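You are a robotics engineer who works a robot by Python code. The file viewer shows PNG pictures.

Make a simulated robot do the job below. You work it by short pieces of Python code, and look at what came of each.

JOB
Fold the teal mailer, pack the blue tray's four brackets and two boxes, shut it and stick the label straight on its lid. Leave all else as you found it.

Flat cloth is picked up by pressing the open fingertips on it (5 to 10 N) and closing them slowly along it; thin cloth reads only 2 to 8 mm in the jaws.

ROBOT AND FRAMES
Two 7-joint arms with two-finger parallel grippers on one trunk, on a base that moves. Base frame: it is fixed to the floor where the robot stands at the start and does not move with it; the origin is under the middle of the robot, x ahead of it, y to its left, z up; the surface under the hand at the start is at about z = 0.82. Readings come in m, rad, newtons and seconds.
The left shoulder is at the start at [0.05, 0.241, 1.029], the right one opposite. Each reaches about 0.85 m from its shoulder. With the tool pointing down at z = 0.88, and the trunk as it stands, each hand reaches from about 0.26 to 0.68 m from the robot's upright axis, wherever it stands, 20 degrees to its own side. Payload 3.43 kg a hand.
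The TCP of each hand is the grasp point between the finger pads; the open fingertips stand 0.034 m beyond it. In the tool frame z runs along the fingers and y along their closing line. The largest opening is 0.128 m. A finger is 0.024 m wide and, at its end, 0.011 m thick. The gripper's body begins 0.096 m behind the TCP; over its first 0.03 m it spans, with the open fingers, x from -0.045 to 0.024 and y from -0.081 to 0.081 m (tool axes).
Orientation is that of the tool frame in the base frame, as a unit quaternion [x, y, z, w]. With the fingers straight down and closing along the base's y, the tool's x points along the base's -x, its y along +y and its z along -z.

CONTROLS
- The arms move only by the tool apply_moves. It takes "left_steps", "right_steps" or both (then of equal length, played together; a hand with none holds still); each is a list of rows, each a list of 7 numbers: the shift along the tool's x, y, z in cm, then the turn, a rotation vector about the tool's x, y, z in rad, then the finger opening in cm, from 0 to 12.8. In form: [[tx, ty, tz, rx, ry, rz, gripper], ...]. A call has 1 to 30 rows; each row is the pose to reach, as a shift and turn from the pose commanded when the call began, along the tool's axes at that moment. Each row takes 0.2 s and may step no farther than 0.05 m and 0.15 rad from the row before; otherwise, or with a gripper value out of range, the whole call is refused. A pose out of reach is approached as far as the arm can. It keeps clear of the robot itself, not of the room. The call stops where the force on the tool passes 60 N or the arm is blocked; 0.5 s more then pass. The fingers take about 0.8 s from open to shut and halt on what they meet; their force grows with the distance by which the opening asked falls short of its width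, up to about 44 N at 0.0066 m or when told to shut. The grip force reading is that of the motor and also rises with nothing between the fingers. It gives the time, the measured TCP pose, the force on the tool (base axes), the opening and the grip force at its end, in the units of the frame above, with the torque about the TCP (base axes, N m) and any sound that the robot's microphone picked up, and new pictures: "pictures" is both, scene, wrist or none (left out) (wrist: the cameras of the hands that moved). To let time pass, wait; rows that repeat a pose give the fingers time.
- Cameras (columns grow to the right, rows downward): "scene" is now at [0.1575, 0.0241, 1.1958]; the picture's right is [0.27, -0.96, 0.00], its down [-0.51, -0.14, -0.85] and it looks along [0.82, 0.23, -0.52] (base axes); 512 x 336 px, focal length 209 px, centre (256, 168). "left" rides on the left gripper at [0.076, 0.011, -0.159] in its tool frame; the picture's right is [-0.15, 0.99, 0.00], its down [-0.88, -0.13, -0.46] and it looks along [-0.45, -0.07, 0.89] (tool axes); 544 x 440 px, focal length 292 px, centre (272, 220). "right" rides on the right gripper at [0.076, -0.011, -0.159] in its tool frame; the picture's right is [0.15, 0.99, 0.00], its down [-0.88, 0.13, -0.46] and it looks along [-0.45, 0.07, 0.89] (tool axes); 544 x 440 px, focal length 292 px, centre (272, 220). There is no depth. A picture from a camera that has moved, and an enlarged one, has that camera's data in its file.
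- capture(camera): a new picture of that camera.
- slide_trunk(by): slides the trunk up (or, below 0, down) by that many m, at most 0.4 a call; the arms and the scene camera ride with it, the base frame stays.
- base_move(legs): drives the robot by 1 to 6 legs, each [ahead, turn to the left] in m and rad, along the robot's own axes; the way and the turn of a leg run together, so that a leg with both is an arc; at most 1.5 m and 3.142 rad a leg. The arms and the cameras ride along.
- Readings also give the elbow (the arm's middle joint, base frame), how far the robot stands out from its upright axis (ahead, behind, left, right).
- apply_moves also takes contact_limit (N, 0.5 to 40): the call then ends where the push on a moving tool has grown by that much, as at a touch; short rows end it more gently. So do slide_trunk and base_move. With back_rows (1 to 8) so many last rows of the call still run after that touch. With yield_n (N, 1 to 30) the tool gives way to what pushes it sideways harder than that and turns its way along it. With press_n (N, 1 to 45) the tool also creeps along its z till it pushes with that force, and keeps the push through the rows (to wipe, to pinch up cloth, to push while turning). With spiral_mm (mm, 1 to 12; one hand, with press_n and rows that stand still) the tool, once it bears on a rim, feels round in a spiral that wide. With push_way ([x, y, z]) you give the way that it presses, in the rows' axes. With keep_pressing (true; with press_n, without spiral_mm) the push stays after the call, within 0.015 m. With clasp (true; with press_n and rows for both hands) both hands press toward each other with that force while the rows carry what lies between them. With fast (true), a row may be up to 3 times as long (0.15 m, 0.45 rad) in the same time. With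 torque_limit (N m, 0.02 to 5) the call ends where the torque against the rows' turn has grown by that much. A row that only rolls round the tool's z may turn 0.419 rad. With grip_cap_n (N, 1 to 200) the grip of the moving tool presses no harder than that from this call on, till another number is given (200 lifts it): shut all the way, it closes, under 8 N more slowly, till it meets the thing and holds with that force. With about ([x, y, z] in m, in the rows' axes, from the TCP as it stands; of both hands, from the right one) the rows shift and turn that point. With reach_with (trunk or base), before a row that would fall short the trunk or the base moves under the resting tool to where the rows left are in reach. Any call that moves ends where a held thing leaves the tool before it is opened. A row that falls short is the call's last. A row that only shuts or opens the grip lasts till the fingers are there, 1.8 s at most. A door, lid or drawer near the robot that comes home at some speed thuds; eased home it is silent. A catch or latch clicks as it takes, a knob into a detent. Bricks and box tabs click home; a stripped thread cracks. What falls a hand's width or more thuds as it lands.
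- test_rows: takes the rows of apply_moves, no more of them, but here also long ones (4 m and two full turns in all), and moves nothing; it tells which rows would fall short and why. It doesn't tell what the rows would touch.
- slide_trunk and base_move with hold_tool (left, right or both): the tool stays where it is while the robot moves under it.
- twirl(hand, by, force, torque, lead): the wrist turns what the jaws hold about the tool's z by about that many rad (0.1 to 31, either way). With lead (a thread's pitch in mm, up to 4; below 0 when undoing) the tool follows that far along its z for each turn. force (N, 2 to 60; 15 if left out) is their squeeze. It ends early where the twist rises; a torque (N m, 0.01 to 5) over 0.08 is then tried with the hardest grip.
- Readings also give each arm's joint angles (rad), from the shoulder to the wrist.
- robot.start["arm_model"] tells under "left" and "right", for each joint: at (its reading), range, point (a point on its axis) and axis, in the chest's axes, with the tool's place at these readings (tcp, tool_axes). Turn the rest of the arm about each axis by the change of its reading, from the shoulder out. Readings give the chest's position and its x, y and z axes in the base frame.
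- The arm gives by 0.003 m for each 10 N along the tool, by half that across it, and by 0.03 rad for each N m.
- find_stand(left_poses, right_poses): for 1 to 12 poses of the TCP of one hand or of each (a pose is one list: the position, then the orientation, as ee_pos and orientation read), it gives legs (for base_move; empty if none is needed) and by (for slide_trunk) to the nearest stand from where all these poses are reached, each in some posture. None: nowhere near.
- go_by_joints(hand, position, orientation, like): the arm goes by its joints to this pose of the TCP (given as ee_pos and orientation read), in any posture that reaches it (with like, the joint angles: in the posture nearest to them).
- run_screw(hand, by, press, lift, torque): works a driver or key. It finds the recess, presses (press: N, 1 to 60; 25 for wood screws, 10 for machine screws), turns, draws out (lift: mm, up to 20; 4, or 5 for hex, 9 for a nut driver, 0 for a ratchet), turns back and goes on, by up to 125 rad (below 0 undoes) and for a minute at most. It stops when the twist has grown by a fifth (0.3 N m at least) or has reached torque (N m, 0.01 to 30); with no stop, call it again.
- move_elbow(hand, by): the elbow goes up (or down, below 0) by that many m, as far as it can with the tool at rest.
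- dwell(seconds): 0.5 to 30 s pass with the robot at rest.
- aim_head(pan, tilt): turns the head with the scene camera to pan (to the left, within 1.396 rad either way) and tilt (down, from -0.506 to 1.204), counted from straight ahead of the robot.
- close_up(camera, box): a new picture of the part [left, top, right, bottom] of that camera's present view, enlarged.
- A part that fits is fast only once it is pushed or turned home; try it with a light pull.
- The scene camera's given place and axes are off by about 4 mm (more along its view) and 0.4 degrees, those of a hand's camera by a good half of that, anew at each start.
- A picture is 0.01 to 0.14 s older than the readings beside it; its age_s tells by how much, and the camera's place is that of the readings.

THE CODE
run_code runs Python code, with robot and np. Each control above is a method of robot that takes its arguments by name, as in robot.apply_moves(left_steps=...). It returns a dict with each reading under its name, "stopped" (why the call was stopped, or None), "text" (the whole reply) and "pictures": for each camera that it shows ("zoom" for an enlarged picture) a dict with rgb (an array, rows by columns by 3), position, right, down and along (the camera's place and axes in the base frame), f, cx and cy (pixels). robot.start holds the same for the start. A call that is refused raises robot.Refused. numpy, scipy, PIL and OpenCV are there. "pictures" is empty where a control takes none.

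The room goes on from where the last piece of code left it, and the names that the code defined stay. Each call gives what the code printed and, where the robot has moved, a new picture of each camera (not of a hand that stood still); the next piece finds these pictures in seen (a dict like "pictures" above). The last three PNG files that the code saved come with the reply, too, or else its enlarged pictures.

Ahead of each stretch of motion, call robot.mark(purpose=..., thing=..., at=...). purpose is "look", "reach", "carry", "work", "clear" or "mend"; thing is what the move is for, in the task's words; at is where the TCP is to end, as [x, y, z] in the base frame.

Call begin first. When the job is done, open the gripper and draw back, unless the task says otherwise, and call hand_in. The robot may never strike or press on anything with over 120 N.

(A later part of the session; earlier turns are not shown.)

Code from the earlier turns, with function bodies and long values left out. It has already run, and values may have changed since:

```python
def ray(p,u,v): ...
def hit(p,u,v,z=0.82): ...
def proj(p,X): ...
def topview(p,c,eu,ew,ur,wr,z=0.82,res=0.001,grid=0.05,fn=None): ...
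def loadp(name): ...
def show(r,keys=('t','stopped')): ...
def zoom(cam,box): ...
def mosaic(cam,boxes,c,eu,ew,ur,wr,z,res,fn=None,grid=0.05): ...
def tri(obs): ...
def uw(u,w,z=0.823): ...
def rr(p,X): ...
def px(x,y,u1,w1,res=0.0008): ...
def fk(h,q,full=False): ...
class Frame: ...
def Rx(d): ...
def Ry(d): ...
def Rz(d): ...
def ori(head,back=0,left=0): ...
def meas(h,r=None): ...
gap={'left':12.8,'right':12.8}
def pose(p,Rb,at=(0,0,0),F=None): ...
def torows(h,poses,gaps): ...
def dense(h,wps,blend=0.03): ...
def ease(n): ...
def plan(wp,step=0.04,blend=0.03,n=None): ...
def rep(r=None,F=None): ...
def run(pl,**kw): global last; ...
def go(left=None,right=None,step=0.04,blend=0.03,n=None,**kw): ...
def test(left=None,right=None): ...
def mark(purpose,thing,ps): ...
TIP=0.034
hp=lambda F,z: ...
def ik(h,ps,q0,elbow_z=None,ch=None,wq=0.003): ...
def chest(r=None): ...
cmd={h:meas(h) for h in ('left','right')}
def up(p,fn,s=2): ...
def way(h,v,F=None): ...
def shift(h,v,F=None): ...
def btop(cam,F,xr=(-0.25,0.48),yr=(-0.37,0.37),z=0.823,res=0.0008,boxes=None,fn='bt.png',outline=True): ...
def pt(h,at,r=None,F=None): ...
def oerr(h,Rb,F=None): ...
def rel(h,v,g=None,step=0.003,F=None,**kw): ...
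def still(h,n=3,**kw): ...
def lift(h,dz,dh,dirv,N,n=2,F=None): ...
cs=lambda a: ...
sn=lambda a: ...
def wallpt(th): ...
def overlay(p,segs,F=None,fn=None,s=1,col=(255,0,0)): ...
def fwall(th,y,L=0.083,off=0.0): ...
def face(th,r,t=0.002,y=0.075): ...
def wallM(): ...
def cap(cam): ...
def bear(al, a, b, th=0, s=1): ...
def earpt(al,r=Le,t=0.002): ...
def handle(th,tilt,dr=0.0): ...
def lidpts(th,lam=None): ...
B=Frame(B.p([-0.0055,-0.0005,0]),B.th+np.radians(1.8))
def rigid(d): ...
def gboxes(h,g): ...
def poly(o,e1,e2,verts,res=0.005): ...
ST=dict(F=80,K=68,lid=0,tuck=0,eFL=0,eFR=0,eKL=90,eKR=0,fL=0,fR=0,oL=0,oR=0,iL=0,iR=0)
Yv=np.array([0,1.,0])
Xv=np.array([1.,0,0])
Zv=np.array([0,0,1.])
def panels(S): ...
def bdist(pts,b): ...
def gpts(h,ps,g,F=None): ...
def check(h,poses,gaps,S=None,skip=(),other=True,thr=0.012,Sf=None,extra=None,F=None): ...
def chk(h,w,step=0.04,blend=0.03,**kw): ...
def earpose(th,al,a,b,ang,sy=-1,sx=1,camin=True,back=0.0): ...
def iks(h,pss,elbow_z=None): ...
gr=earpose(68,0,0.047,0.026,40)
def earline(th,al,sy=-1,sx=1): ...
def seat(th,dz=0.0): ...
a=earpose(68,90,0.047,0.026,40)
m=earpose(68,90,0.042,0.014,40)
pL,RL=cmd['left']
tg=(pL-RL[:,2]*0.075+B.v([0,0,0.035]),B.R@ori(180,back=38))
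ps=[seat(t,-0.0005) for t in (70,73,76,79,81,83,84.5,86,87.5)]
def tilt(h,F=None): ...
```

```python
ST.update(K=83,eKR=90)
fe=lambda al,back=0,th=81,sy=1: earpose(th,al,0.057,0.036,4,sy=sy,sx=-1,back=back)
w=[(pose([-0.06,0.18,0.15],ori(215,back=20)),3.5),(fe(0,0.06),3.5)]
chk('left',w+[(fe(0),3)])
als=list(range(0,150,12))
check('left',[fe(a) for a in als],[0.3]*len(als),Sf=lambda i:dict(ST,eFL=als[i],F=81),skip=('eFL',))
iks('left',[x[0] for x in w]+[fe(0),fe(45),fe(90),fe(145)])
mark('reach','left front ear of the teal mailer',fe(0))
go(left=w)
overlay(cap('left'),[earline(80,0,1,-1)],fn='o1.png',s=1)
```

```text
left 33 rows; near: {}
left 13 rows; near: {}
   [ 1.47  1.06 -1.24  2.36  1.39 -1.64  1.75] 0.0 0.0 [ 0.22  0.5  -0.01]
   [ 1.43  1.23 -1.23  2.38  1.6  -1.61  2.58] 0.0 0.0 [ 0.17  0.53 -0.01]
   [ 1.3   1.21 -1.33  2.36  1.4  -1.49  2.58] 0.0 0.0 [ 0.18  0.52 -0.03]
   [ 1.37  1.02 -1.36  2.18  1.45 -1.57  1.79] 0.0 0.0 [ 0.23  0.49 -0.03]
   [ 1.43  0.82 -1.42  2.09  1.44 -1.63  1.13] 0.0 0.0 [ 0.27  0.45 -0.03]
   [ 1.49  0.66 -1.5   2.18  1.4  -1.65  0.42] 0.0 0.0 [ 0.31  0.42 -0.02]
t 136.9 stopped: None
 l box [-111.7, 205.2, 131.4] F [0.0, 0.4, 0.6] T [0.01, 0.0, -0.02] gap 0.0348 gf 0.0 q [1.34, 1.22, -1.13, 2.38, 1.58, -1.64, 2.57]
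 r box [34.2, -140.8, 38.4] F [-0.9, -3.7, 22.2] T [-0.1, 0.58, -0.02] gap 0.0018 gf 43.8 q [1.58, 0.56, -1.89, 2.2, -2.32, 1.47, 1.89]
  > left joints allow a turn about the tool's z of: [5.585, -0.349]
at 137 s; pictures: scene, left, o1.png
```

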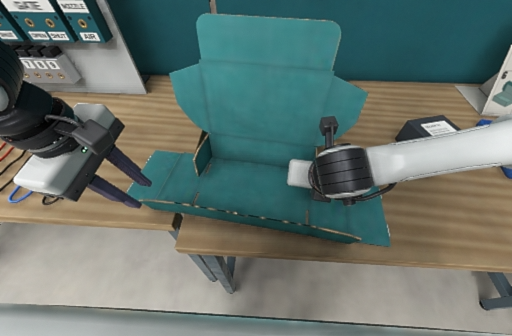

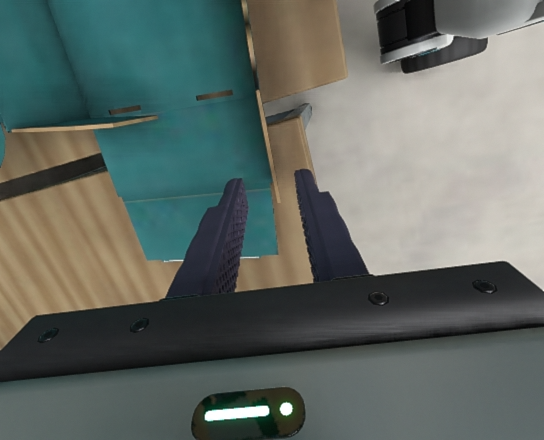

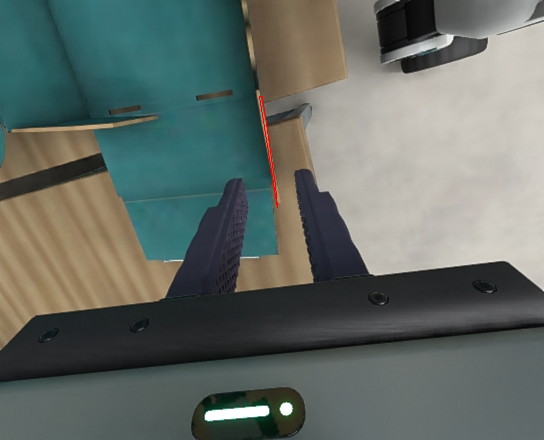

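```python
go(left=[(fe(0),2.0)],step=0.025)
run({'left':([fe(0)]*2,[0,0])},grip_cap_n=12); rep()
als=[3]+list(np.linspace(10,142,17))+[146]*6
ps=[fe(a) for a in als]
mark('work','left front ear of the teal mailer',fe(86))
run({'left':(ps,[0]*len(ps))}); rep()
ps=[fe(a) for a in (141,133,125,117,109,101,93,87,85)]
run({'left':(ps+[ps[-1]],[0]*len(ps)+[2.6])}); rep()
overlay(cap('left'),[earline(81,85,1,-1),earline(83,90,1,1)],fn='o1.png',s=2)
```

```text
t 138.1 stopped: None
 l box [-102.3, 201.7, 73.0] F [-0.1, -0.0, -0.3] T [0.01, -0.03, 0.03] gap 0.0200 gf 0.2 q [1.2, 1.2, -1.23, 2.36, 1.39, -1.52, 2.56]
 r box [34.2, -140.8, 38.4] F [-0.8, -3.6, 22.3] T [-0.13, 0.66, 0.03] gap 0.0018 gf 44.2 q [1.58, 0.56, -1.89, 2.2, -2.32, 1.47, 1.89]
  > left joints allow a turn about the tool's z of: [5.585, -0.349]
t 139.9 stopped: None
 l box [-101.6, 202.7, 73.9] F [1.7, 0.0, 0.7] T [-0.06, -0.16, 0.14] gap 0.0019 gf 24.0 q [1.2, 1.21, -1.22, 2.36, 1.38, -1.52, 2.56]
 r box [34.2, -140.4, 38.4] F [-1.3, -2.6, 20.3] T [-0.12, 0.64, 0.09] gap 0.0018 gf 43.7 q [1.58, 0.56, -1.89, 2.2, -2.32, 1.47, 1.89]
  > left joints allow a turn about the tool's z of: [5.585, -0.349]
t 144.8 stopped: None
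 l box [-69.0, 89.2, 78.5] F [3.3, -12.0, 4.7] T [-0.04, -0.16, 0.29] gap 0.0025 gf 13.4 q [1.44, 0.66, -1.44, 2.19, 1.38, -1.7, 0.41]
 r box [33.3, -137.7, 37.4] F [-2.7, 2.0, 21.0] T [-0.16, 0.57, 0.15] gap 0.0018 gf 44.2 q [1.59, 0.56, -1.88, 2.2, -2.31, 1.47, 1.89]
  > left joints allow a turn about the tool's z of: [3.316, -2.618]
t 147.3 stopped: None
 l box [-45.6, 146.9, 80.1] F [0.8, -0.1, 0.0] T [-0.02, -0.0, 0.01] gap 0.0264 gf 0.1 q [1.38, 0.83, -1.35, 2.1, 1.43, -1.66, 1.18]
 r box [33.3, -137.6, 37.4] F [-2.5, 1.0, 20.4] T [-0.12, 0.58, 0.08] gap 0.0018 gf 43.9 q [1.59, 0.56, -1.88, 2.2, -2.31, 1.47, 1.89]
  > left joints allow a turn about the tool's z of: [4.189, -1.745]
at 147 s; pictures: scene, left, o1.png
```

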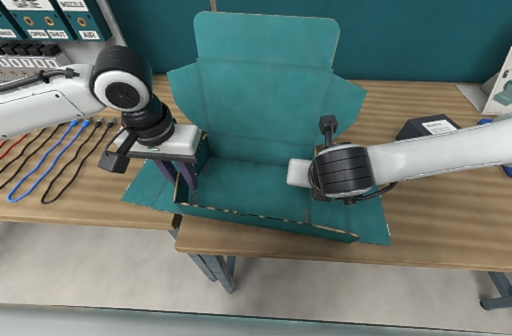

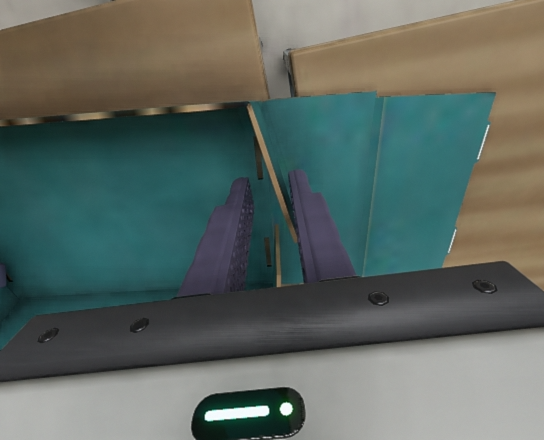

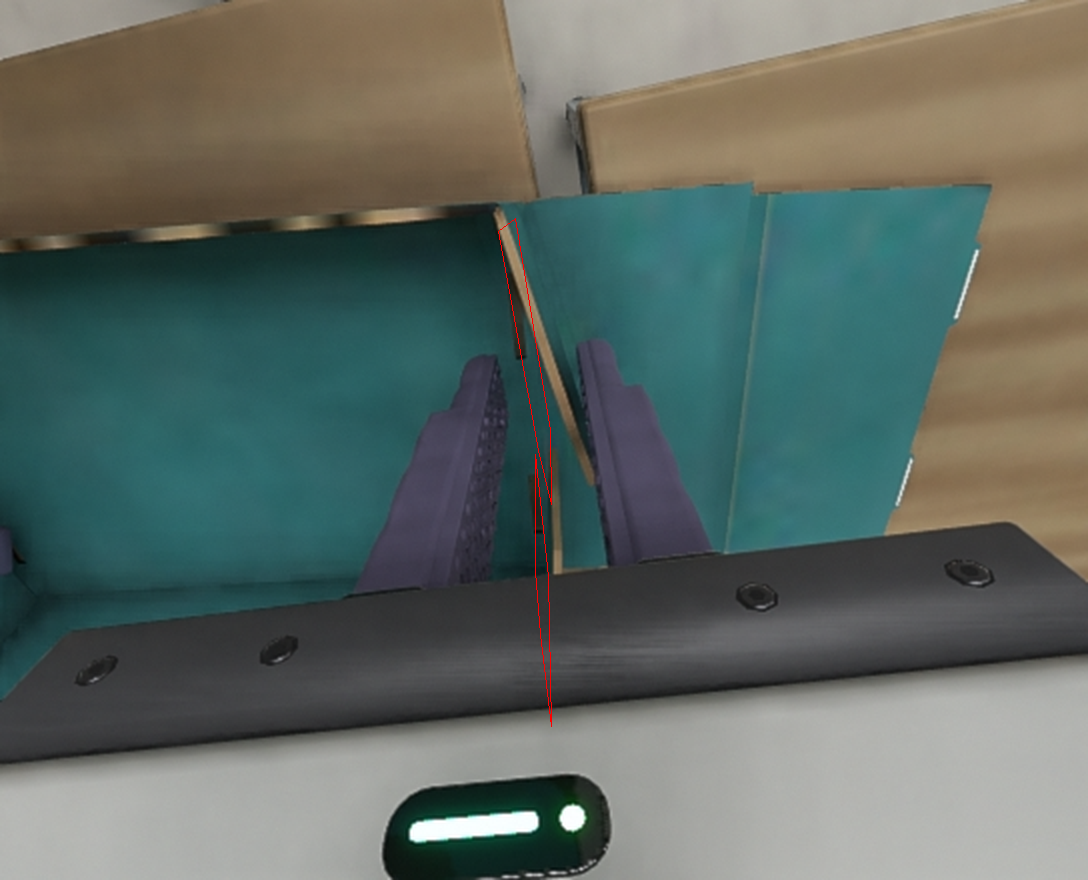

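```python
B=Frame(B.p([0,0.001,0]),B.th)
ST.update(eFL=76,F=80)
XW=0.008
oW=ori(180,left=16)
Ib=lambda g=0:(0,-g/200-0.011,TIP)
w=[(fe(85,0.066),2.6),(pose([-0.02,0.25,0.135],ori(180,left=10)),0.5),(pose([XW,0.335,0.07],oW,Ib()),0),(pose([XW,0.332,0.03],oW,Ib()),0)]
chk('left',w,skip=('eFL',))
mark('reach','left side wall of the teal mailer',pose([XW,0.322,0.009],oW,Ib()))
go(left=w,blend=0.02)
btop('scene',B,xr=(-0.15,0.15),yr=(-0.36,0.36),res=0.0007,boxes=[[110,135,270,240],[245,150,405,255]],fn='bS.png')
cap('left'); btop('left',B,xr=(-0.12,0.12),yr=(0.05,0.40),res=0.0004,fn='bL.png')
cap('right'); btop('right',B,xr=(-0.05,0.12),yr=(-0.35,0.05),res=0.0005,fn='bR.png')
```

```text
left 18 rows; near: {}
t 149.8 stopped: None
 l box [7.7, 354.4, 63.7] F [0.3, 0.1, -0.2] T [0.01, 0.02, 0.02] gap 0.0000 gf 3.7 q [1.24, 1.11, -1.19, 1.44, 1.68, -1.59, 0.17]
 r box [33.3, -138.6, 37.4] F [-3.0, 0.3, 23.5] T [-0.13, 0.55, 0.12] gap 0.0018 gf 44.7 q [1.58, 0.56, -1.89, 2.2, -2.32, 1.47, 1.89]
  > left joints allow a turn about the tool's z of: [3.142, -2.793]
at 150 s; pictures: scene, left, bS.png, bL.png, bR.png
```

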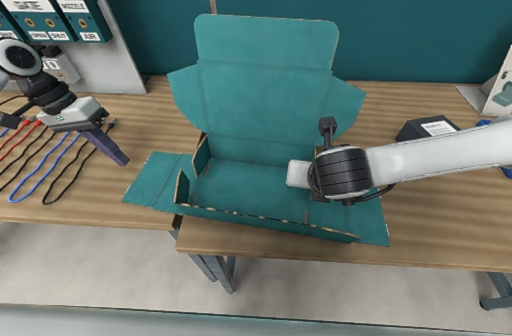

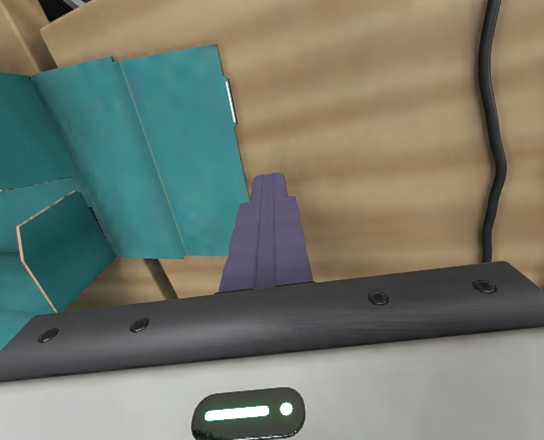

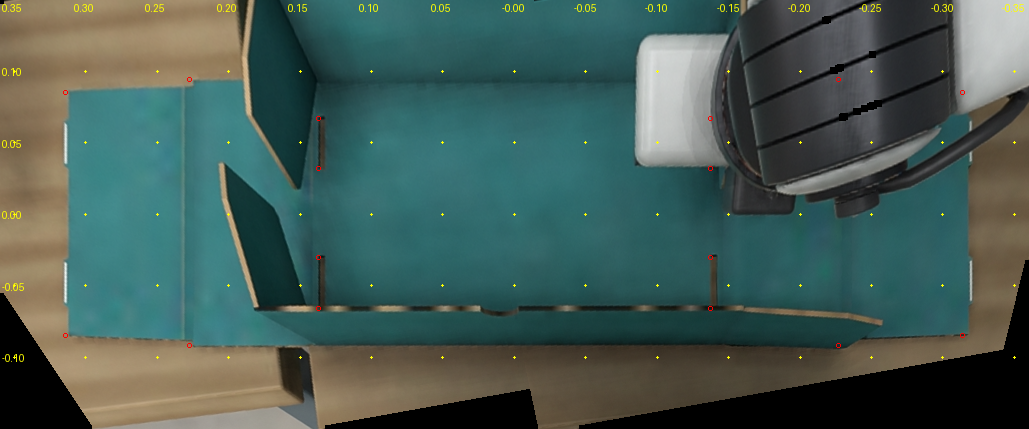

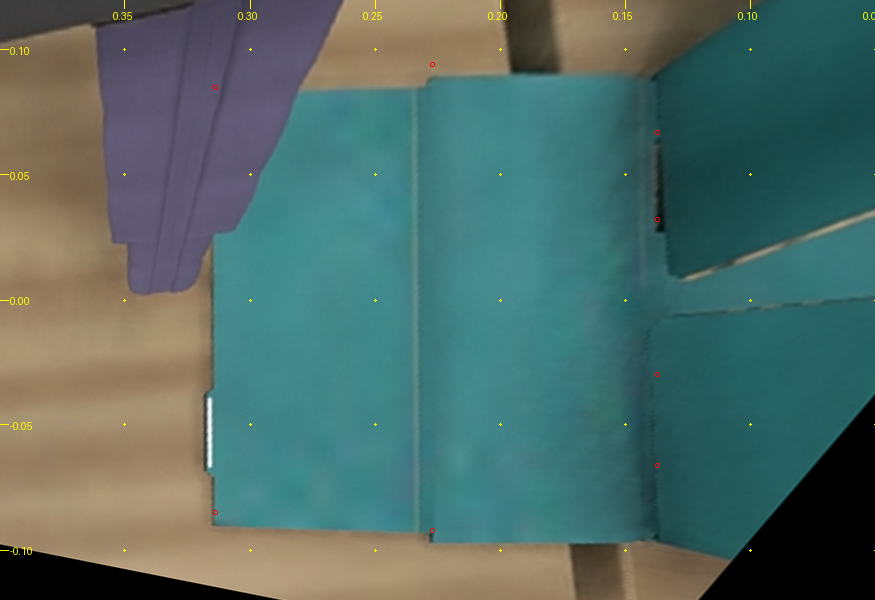

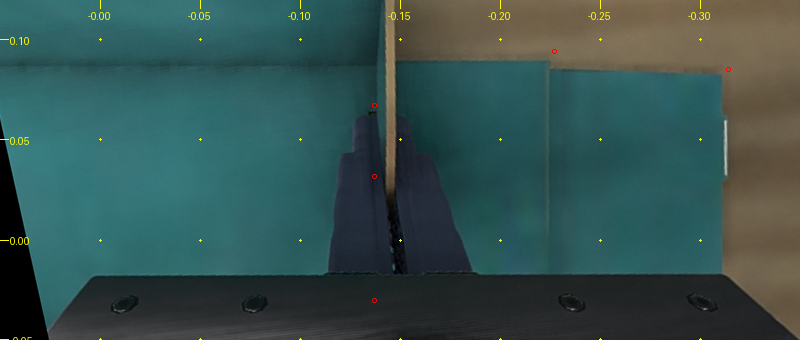

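```python
B=Frame(B.p([-0.0015,0.0,0]),B.th)
def about(ps,c,Rb,F=None):
    F=F or B; Rw=F.R@Rb@F.R.T; cw=F.p(c)
    return (cw+Rw@(ps[0]-cw),Rw@ps[1])
cR=[0.044,-0.146,0.003]
ps=[about(cmd['right'],cR,Rx(a)) for a in (1,2.2,3.4,4.2,4.2)]
mark('work','teal mailer',ps[-1])
run({'right':(ps,[0]*5)},press_n=22,push_way=way('right',[0,0,-1]),keep_pressing=True); rep(); print(tilt('right'))
def wing(a,b,sy=1,x=(-0.085,0.085)):
    h=np.array([0,sy*0.143,0.002]); e=lambda m: sy*Yv*cs(m)+Zv*sn(m)
    p1=h+0.085*e(a); p2=p1+0.006*e(a+b/2); p3=p2+0.0805*e(a+b)
    return [[p+xx*Xv for p in (h,p1,p2,p3)] for xx in x]+[[p3+xx*Xv for xx in x]]
mk=[[[x,0.3145,z]] for x in (-0.085,0.085) for z in (0.003,0.013,0.023,0.033)]
overlay(zoom('scene',[95,125,215,215]),mk,fn='o1.png',s=2)
overlay(cap('left'),mk,fn='o2.png',s=1)
```

```text
t 150.9 stopped: None
 l box [9.6, 355.1, 62.3] F [0.2, 0.5, -0.4] T [-0.01, -0.02, -0.01] gap 0.0000 gf 4.0 q [1.24, 1.11, -1.19, 1.44, 1.68, -1.59, 0.17]
 r box [33.8, -140.4, 36.9] F [-3.1, 1.6, 22.9] T [-0.57, 0.5, 0.06] gap 0.0018 gf 44.1 q [1.57, 0.61, -1.89, 2.22, -2.35, 1.42, 1.9]
  > right joints allow a turn about the tool's z of: [1.745, -5.411]
(33.2, -3.6)
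at 151 s; pictures: scene, right, o1.png, o2.png
```

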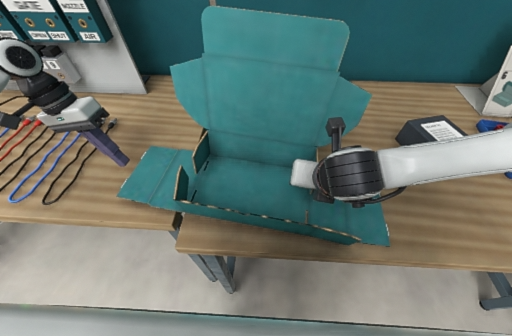

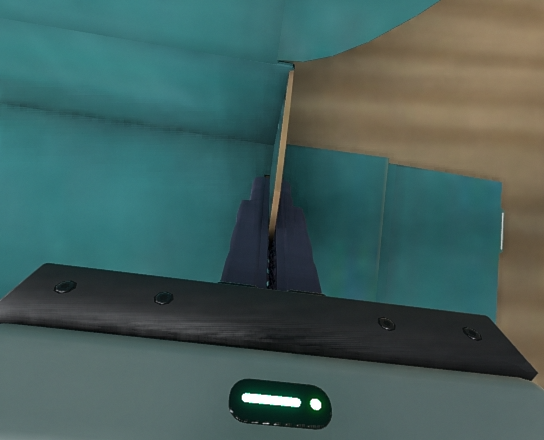

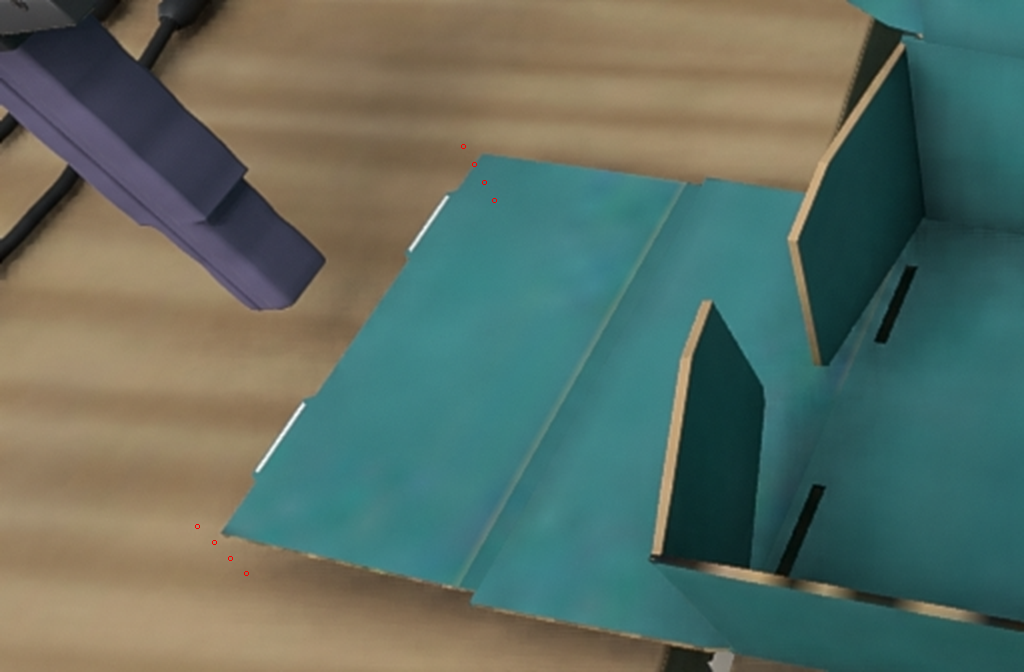

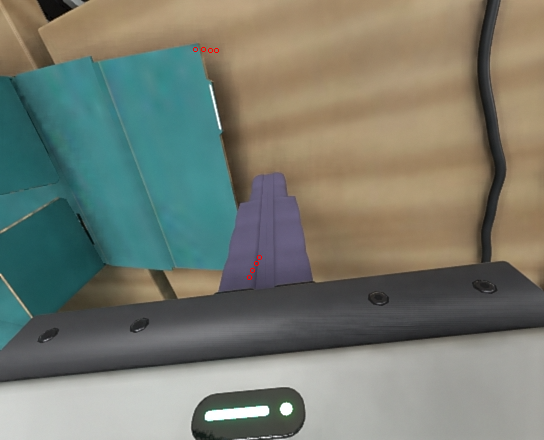

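```python
tg=pose([XW,0.317,0.0085],oW,Ib())
mark('reach','left side wall of the teal mailer',tg)
go(left=[(tg,0)],step=0.012)
rel('left',[0,-0.012,0],step=0.003,contact_limit=2)
Ic=lambda g=0,ov=0.014:(0,-g/200-0.011,TIP-ov)
print(pt('left',Ib()),pt('left',Ic()))
```

```text
t 151.9 stopped: None
 l box [7.7, 339.2, 39.9] F [-0.2, 0.1, 0.0] T [-0.01, 0.04, 0.01] gap 0.0000 gf 3.7 q [1.19, 1.1, -1.2, 1.48, 1.67, -1.53, 0.2]
 r box [33.8, -140.4, 36.9] F [-3.4, 1.8, 23.3] T [-0.61, 0.54, 0.09] gap 0.0018 gf 44.0 q [1.57, 0.61, -1.89, 2.22, -2.35, 1.42, 1.9]
  > left joints allow a turn about the tool's z of: [3.142, -2.793]
t 153.7 stopped: stopped in row 6 (left hand): the force on the tool changed by as much as was asked; the commanded pose now lies on the row's line, as far along as the tool got
 l box [8.2, 329.9, 38.7] F [0.2, 1.0, -1.0] T [-0.01, 0.03, 0.02] gap 0.0000 gf 3.7 q [1.18, 1.09, -1.2, 1.5, 1.66, -1.52, 0.23]
 r box [33.9, -140.5, 36.9] F [-2.0, 1.4, 21.8] T [-0.59, 0.57, 0.1] gap 0.0018 gf 44.0 q [1.57, 0.61, -1.89, 2.22, -2.35, 1.42, 1.9]
  > left joints allow a turn about the tool's z of: [3.142, -2.793]
  > stopped in row 6 (left hand): the force on the tool changed by as much as was asked; the commanded pose now lies on the row's line, as far along as the tool got
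[  7.9 310.2   8.9] [  8.  314.   22.4]
at 154 s; pictures: scene, left
```

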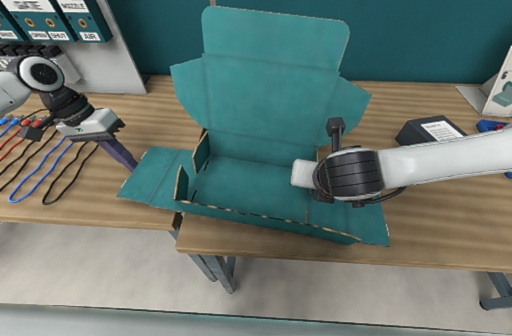

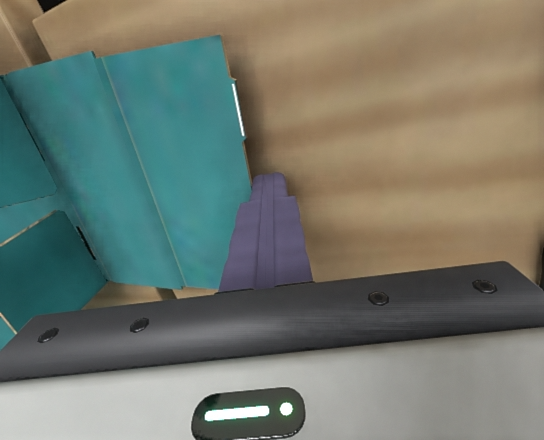

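```python
mark('work','left side wall of the teal mailer',pose([XW,0.25,0.135],ori(180),Ic()))
run({'left':([shift('left',[0,-0.003,0.003])],[0])})
ps=[about(cmd['right'],cR,Rx(-a)) for a in (1.3,2.7,3.9,4.2,4.2)]
run({'right':(ps,[0]*5)},press_n=26,push_way=way('right',[0,0,-1]),keep_pressing=True); rep(); print(tilt('right'),pt('left',Ic()))
overlay(zoom('scene',[95,125,215,215]),wing(8,0),fn='o1.png',s=1)
def wtip(th,r=0.1705,sy=1): return np.array([XW,sy*(0.143+r*cs(th)+0.002*sn(th)),0.002+r*sn(th)-0.002*cs(th)])
ps=[pose(wtip(t,r),ori(180,left=l),Ic()) for t,r,l in ((10,0.169,16),(14,0.168,16),(19,0.1675,16),(25,0.167,15),(31,0.167,13),(37,0.167,11),(43,0.167,8),(48,0.167,6),(50,0.167,5))]
run({'left':(ps,[0]*len(ps))},contact_limit=12); rep()
overlay(zoom('scene',[60,90,260,222]),wing(50,0),fn='o2.png',s=2)
```

```text
t 155.4 stopped: None
 l box [7.1, 327.1, 42.0] F [1.0, 2.7, -0.3] T [0.09, -0.03, 0.05] gap 0.0000 gf 3.7 q [1.19, 1.1, -1.2, 1.51, 1.66, -1.53, 0.25]
 r box [33.8, -139.3, 37.0] F [-3.4, -0.5, 25.1] T [-0.16, 0.62, 0.15] gap 0.0018 gf 44.3 q [1.57, 0.56, -1.89, 2.2, -2.33, 1.47, 1.89]
  > right joints allow a turn about the tool's z of: [1.745, -5.411]
(33.4, -0.4) [  7.1 311.1  25.7]
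t 161.0 stopped: None
 l box [7.7, 264.4, 147.8] F [-1.4, 1.7, -1.0] T [0.01, 0.03, -0.04] gap 0.0000 gf 3.8 q [1.42, 0.96, -1.16, 1.7, 1.6, -1.82, 0.61]
 r box [33.9, -139.5, 37.0] F [-4.0, -2.0, 24.4] T [-0.05, 0.63, 0.15] gap 0.0018 gf 43.6 q [1.57, 0.56, -1.89, 2.2, -2.33, 1.47, 1.89]
  > left joints allow a turn about the tool's z of: [3.491, -2.269]
at 161 s; pictures: scene, right, left, o1.png, o2.png
```

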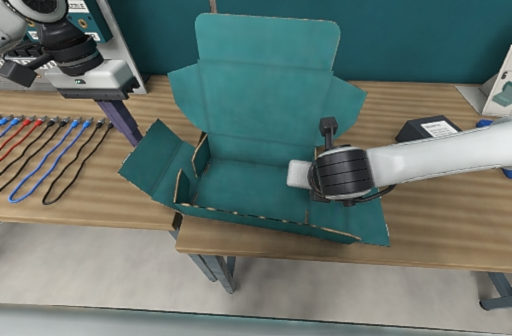

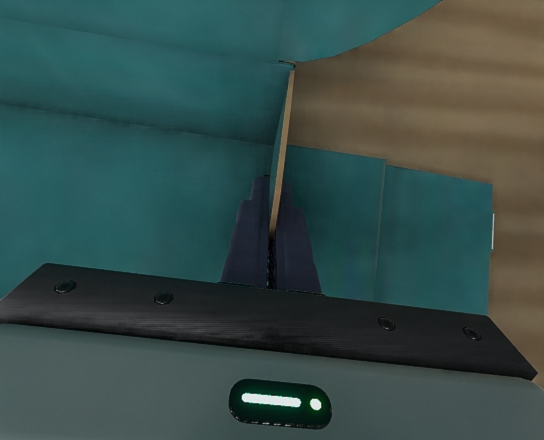

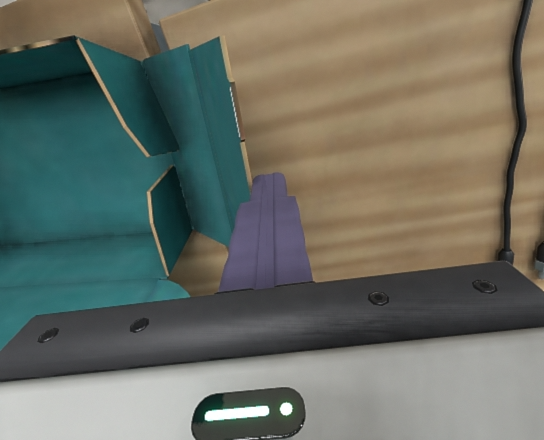

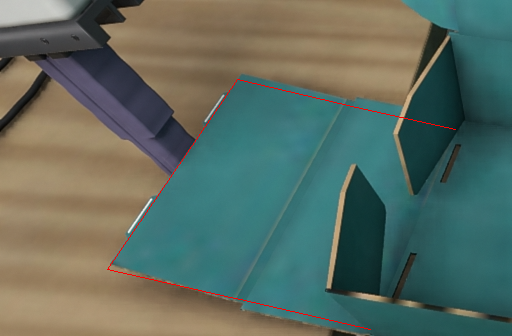

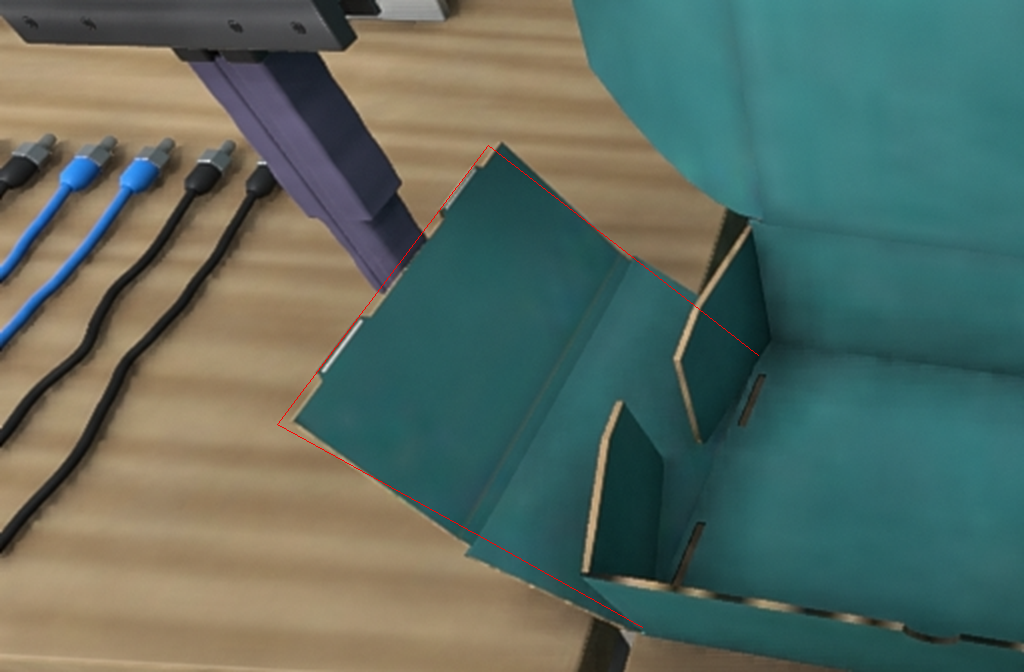

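```python
G=7.5
sq=((54,0.167,4,0),(60,0.167,2,1.2),(66,0.167,0,2.7),(72,0.167,0,4.2),(78,0.166,0,5.7),(84,0.165,0,7),(89,0.164,0,G),(93,0.163,0,G),(95,0.163,0,G))
ps=[pose(wtip(t,r),ori(180,left=l),Ic(g)) for t,r,l,g in sq]; gs=[s[3] for s in sq]
check('left',ps,gs,skip=('oL','iL'))
mark('work','left side wall of the teal mailer',ps[-1])
run({'left':(ps+[ps[-1]],gs+[G])}); rep(); print(pt('left',Ib(G)))
overlay(zoom('scene',[90,80,290,230]),wing(88,14),fn='o2.png',s=2)
overlay(cap('left'),wing(88,14),fn='o1.png',s=2)
```

```text
left 9 rows; near: {}
t 163.1 stopped: None
 l box [9.4, 179.9, 186.5] F [-0.9, 0.3, -0.2] T [-0.0, 0.02, -0.04] gap 0.0754 gf 0.0 q [1.66, 0.75, -1.35, 1.73, 1.69, -1.84, 0.88]
 r box [33.8, -139.3, 37.0] F [-3.4, -0.2, 27.2] T [-0.18, 0.63, 0.11] gap 0.0018 gf 43.7 q [1.58, 0.56, -1.88, 2.2, -2.32, 1.47, 1.89]
  > left joints allow a turn about the tool's z of: [3.84, -2.094]
[  9.5 131.5 152.4]
at 163 s; pictures: scene, left, o2.png, o1.png
```

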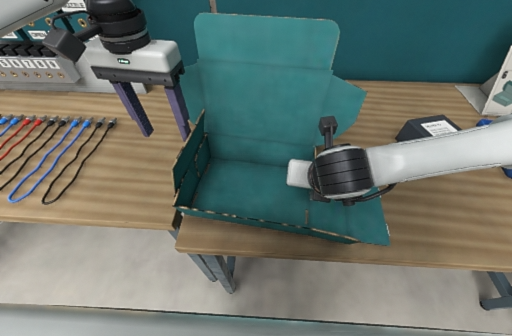

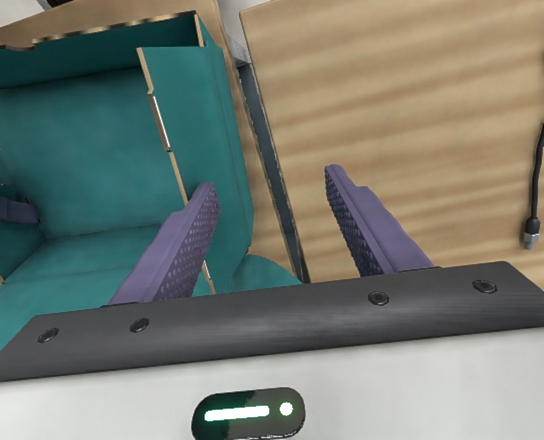

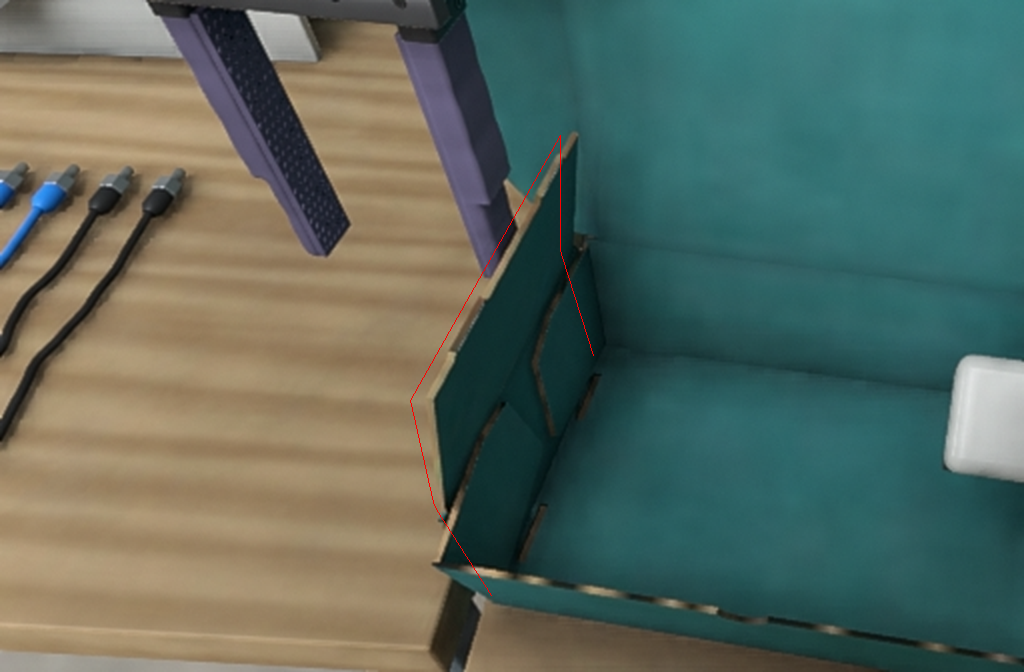

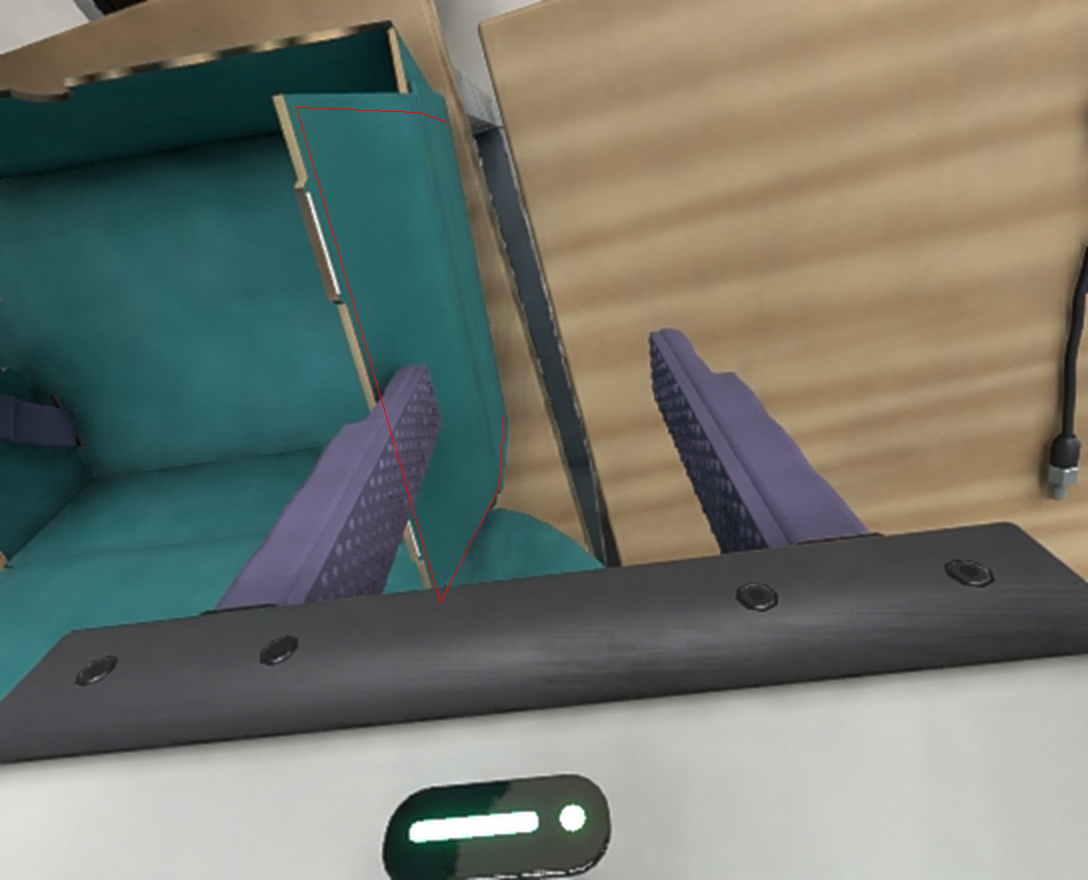

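```python
def ipt(b,s=0.064,sy=1,y0=0.1405,z0=0.088): return np.array([XW,sy*(y0-s*sn(b)+0.002*cs(b)),z0+s*cs(b)+0.002*sn(b)])
ps=[pose(ipt(b),ori(180),Ib(G)) for b in (17,25,33,41,48,50)]
mark('work','left inner wall of the teal mailer',pose(ipt(88),ori(180),Ib(G)))
run({'left':(ps,[G]*len(ps))}); rep(); print(pt('left',Ib(G)))
overlay(zoom('scene',[110,100,290,230]),wing(90,50),fn='o2.png',s=2)
overlay(cap('left'),wing(90,50),fn='o1.png',s=2)
```

```text
t 164.7 stopped: None
 l box [9.0, 142.2, 167.7] F [0.8, 1.0, 2.5] T [-0.08, -0.01, 0.05] gap 0.0754 gf 0.1 q [1.64, 0.68, -1.4, 1.76, 1.67, -1.78, 0.98]
 r box [33.9, -139.2, 37.0] F [-4.0, -0.2, 26.3] T [-0.22, 0.66, 0.16] gap 0.0018 gf 44.3 q [1.58, 0.56, -1.88, 2.2, -2.32, 1.47, 1.89]
  > left joints allow a turn about the tool's z of: [3.84, -1.92]
[  9.4  93.6 133.8]
at 165 s; pictures: scene, left, o2.png, o1.png
```

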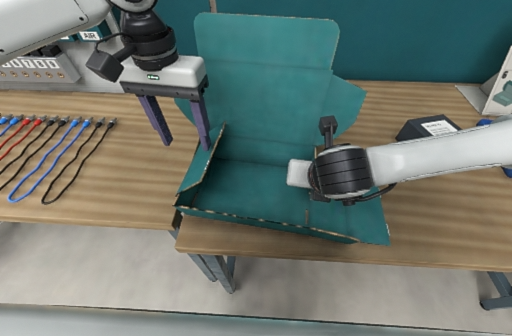

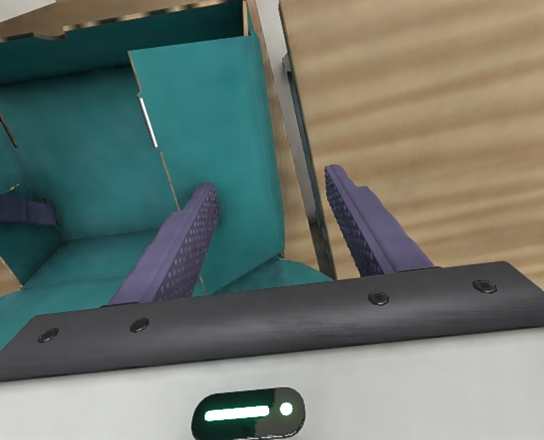

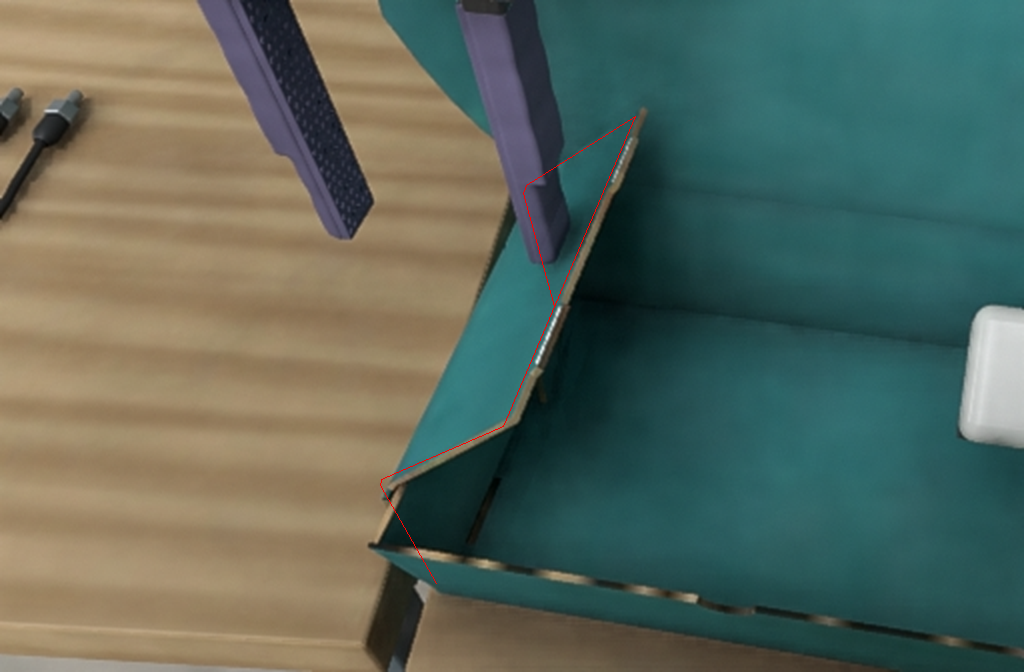

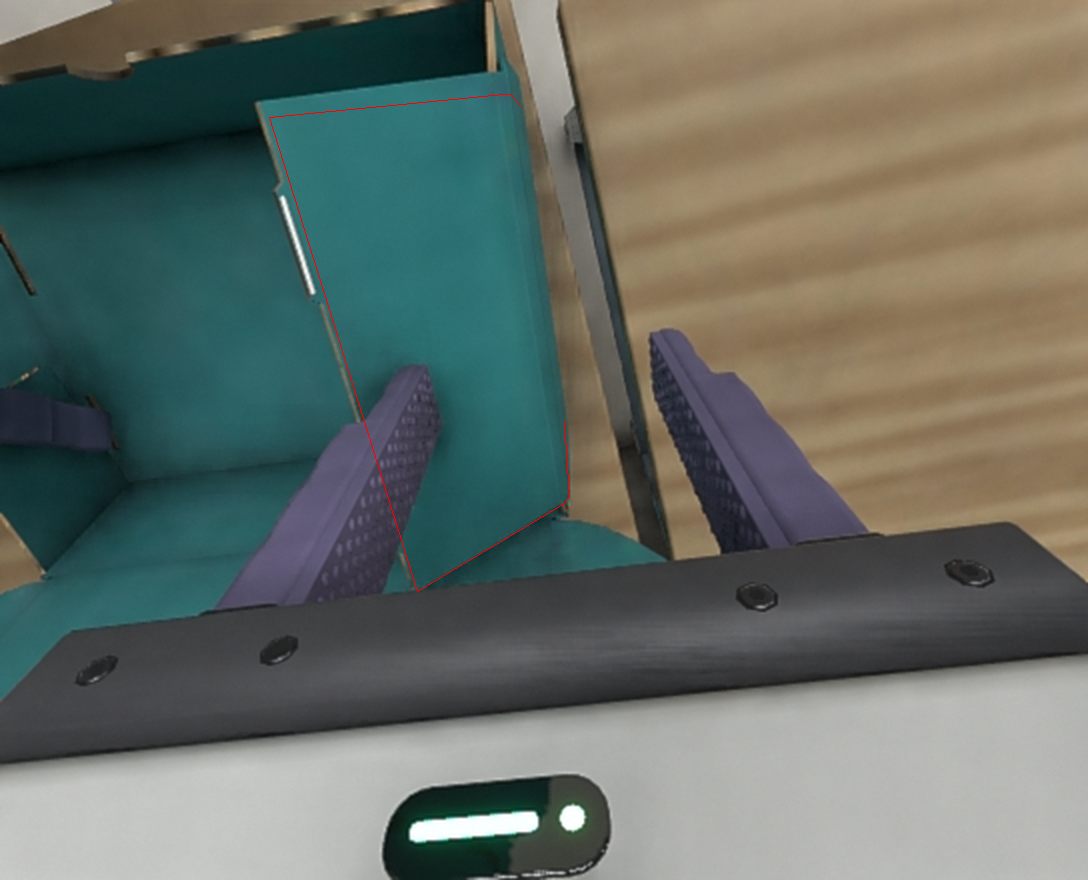

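```python
ps=[pose(ipt(b,y0=0.140),ori(180),Ib(G)) for b in (57,66,75,84,90)]; gs=[G]*5
def squeeze(b,yo,s=0.054,sy=1,y0=0.139,z0=0.087,head=180):
    c=np.array([XW,y0-s*sn(b)+0.002*cs(b),z0+s*cs(b)+0.002*sn(b)]); g=(yo-c[1])
    return pose([XW,sy*(yo-g/2),c[2]+TIP],ori(head)),g*100
for b,yo in ((98,0.157),(106,0.152),(114,0.149),(120,0.148),(120,0.148)):
    p_,g_=squeeze(b,yo); ps.append(p_); gs.append(g_)
print(np.round(gs,1))
run({'left':(ps,gs)},grip_cap_n=200); rep(); print(pt('left',(0,-gap['left']/200,TIP)))
overlay(zoom('scene',[130,110,290,230]),wing(90,120),fn='o2.png',s=2)
overlay(cap('left'),wing(90,120),fn='o1.png',s=2)
```

```text
[7.5 7.5 7.5 7.5 7.5 7.2 6.5 6.  5.7 5.7]
t 166.8 stopped: None
 l box [7.5, 119.1, 98.3] F [0.1, 0.0, 4.4] T [-0.13, 0.04, 0.0] gap 0.0564 gf 0.1 q [1.52, 0.64, -1.45, 1.79, 1.56, -1.66, 1.02]
 r box [33.9, -139.2, 37.0] F [-3.4, -0.2, 26.5] T [-0.24, 0.63, 0.1] gap 0.0018 gf 44.2 q [1.58, 0.56, -1.88, 2.2, -2.32, 1.47, 1.89]
  > left joints allow a turn about the tool's z of: [4.014, -1.92]
[ 7.7 90.5 64.5]
at 167 s; pictures: scene, left, o2.png, o1.png
```

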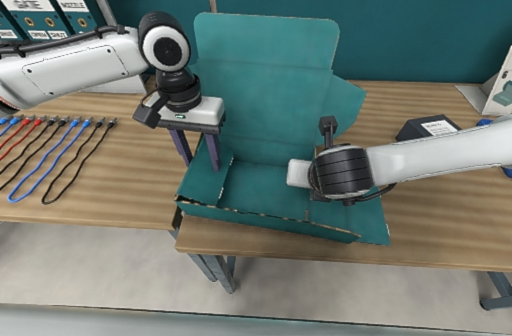

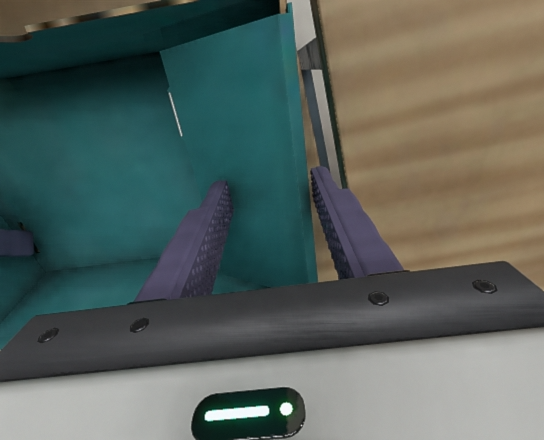

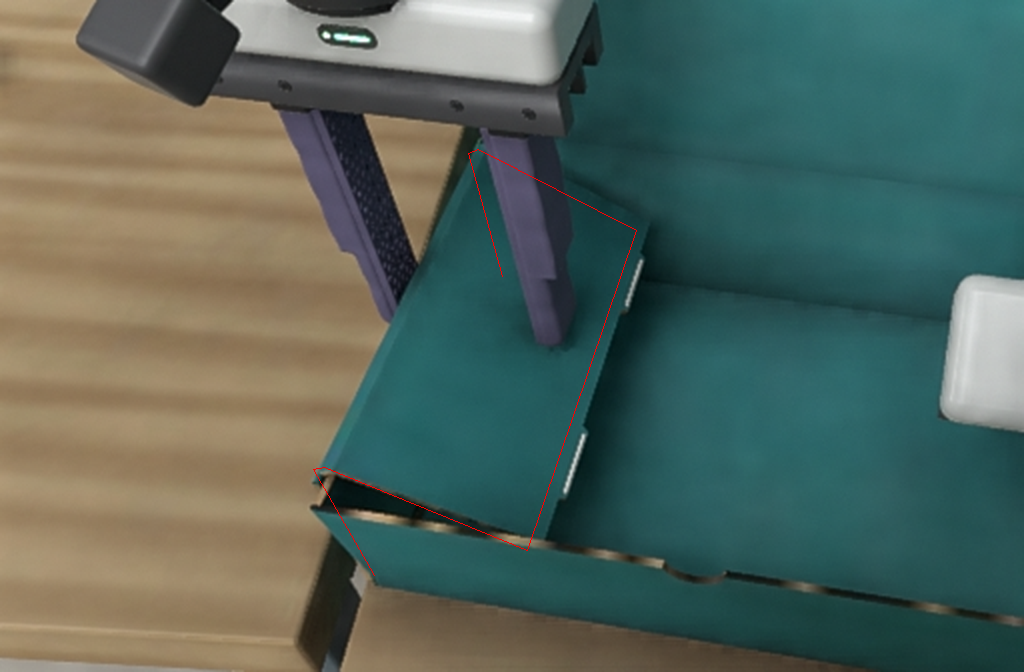

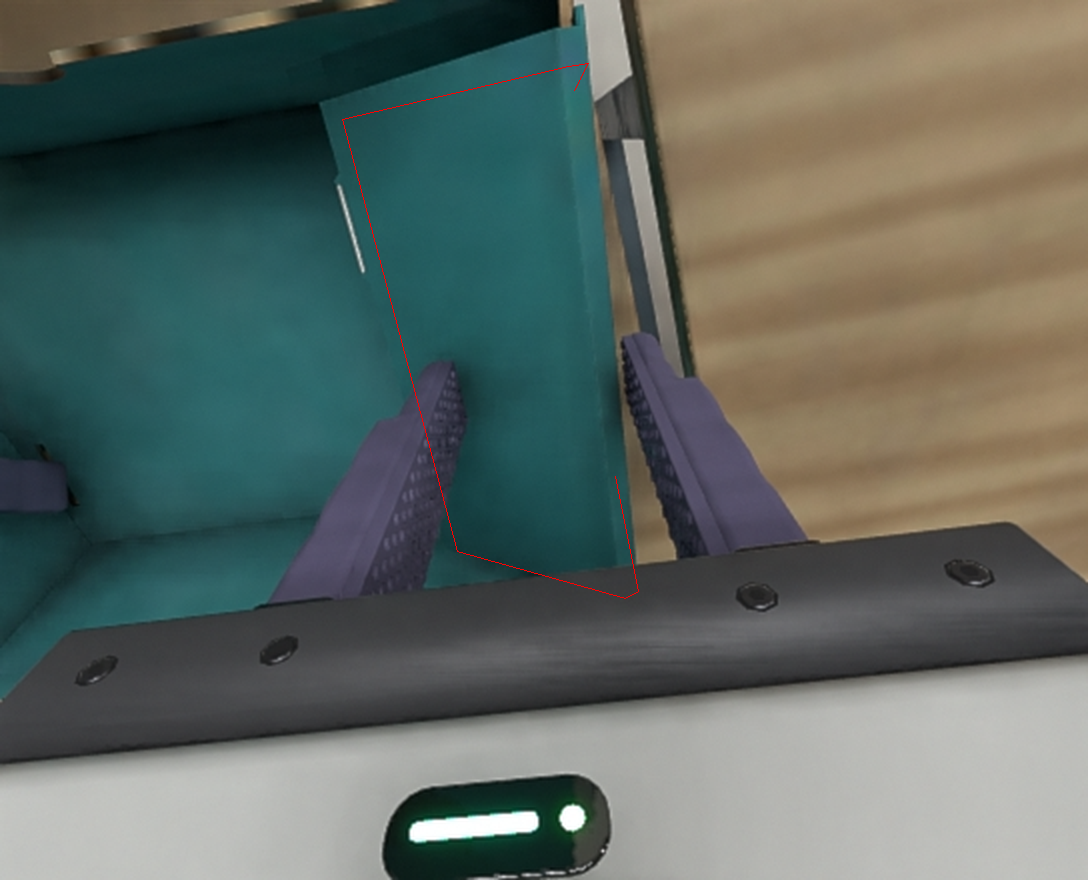

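```python
ps=[];gs=[]
for b,yo in ((128,0.1475),(137,0.147),(146,0.147),(154,0.147),(160,0.147),(160,0.147)):
    p_,g_=squeeze(b,yo,s=0.055,y0=0.137); ps.append(p_); gs.append(g_)
print(np.round(gs,1))
run({'left':(ps,gs)}); rep()
overlay(zoom('scene',[150,130,270,220]),[],fn='o2.png',s=2)
zt=B.inv(ps[-1][0])[2]
ps=[pose([XW,0.147-g/200,zt-0.002],ori(180)) for g in (2.4,1.8,1.3,1.1,1.1)]
run({'left':(ps,[2.4,1.8,1.3,1.0,0])}); rep()
overlay(zoom('scene',[150,130,270,220]),[],fn='o3.png',s=2)
```

```text
[5.5 4.9 4.2 3.6 3.1 3.1]
t 168.6 stopped: None
 l box [8.0, 130.5, 72.2] F [1.0, 0.3, 2.8] T [-0.12, -0.03, 0.03] gap 0.0308 gf 1.5 q [1.47, 0.67, -1.48, 1.8, 1.5, -1.62, 0.99]
 r box [33.9, -139.2, 37.0] F [-4.3, -0.8, 25.9] T [-0.18, 0.47, 0.14] gap 0.0018 gf 43.8 q [1.58, 0.56, -1.88, 2.2, -2.32, 1.48, 1.89]
  > left joints allow a turn about the tool's z of: [3.84, -1.92]
t 170.1 stopped: None
 l box [8.2, 140.3, 68.7] F [2.2, -2.4, -0.8] T [0.18, 0.08, 0.02] gap 0.0084 gf 38.4 q [1.47, 0.7, -1.49, 1.8, 1.5, -1.6, 0.97]
 r box [33.5, -139.2, 36.7] F [-6.1, -0.4, 25.2] T [-0.16, 0.18, 0.11] gap 0.0018 gf 44.1 q [1.57, 0.55, -1.9, 2.2, -2.35, 1.48, 1.9]
  > left joints allow a turn about the tool's z of: [3.84, -1.92]
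at 170 s; pictures: scene, left, o2.png, o3.png
```

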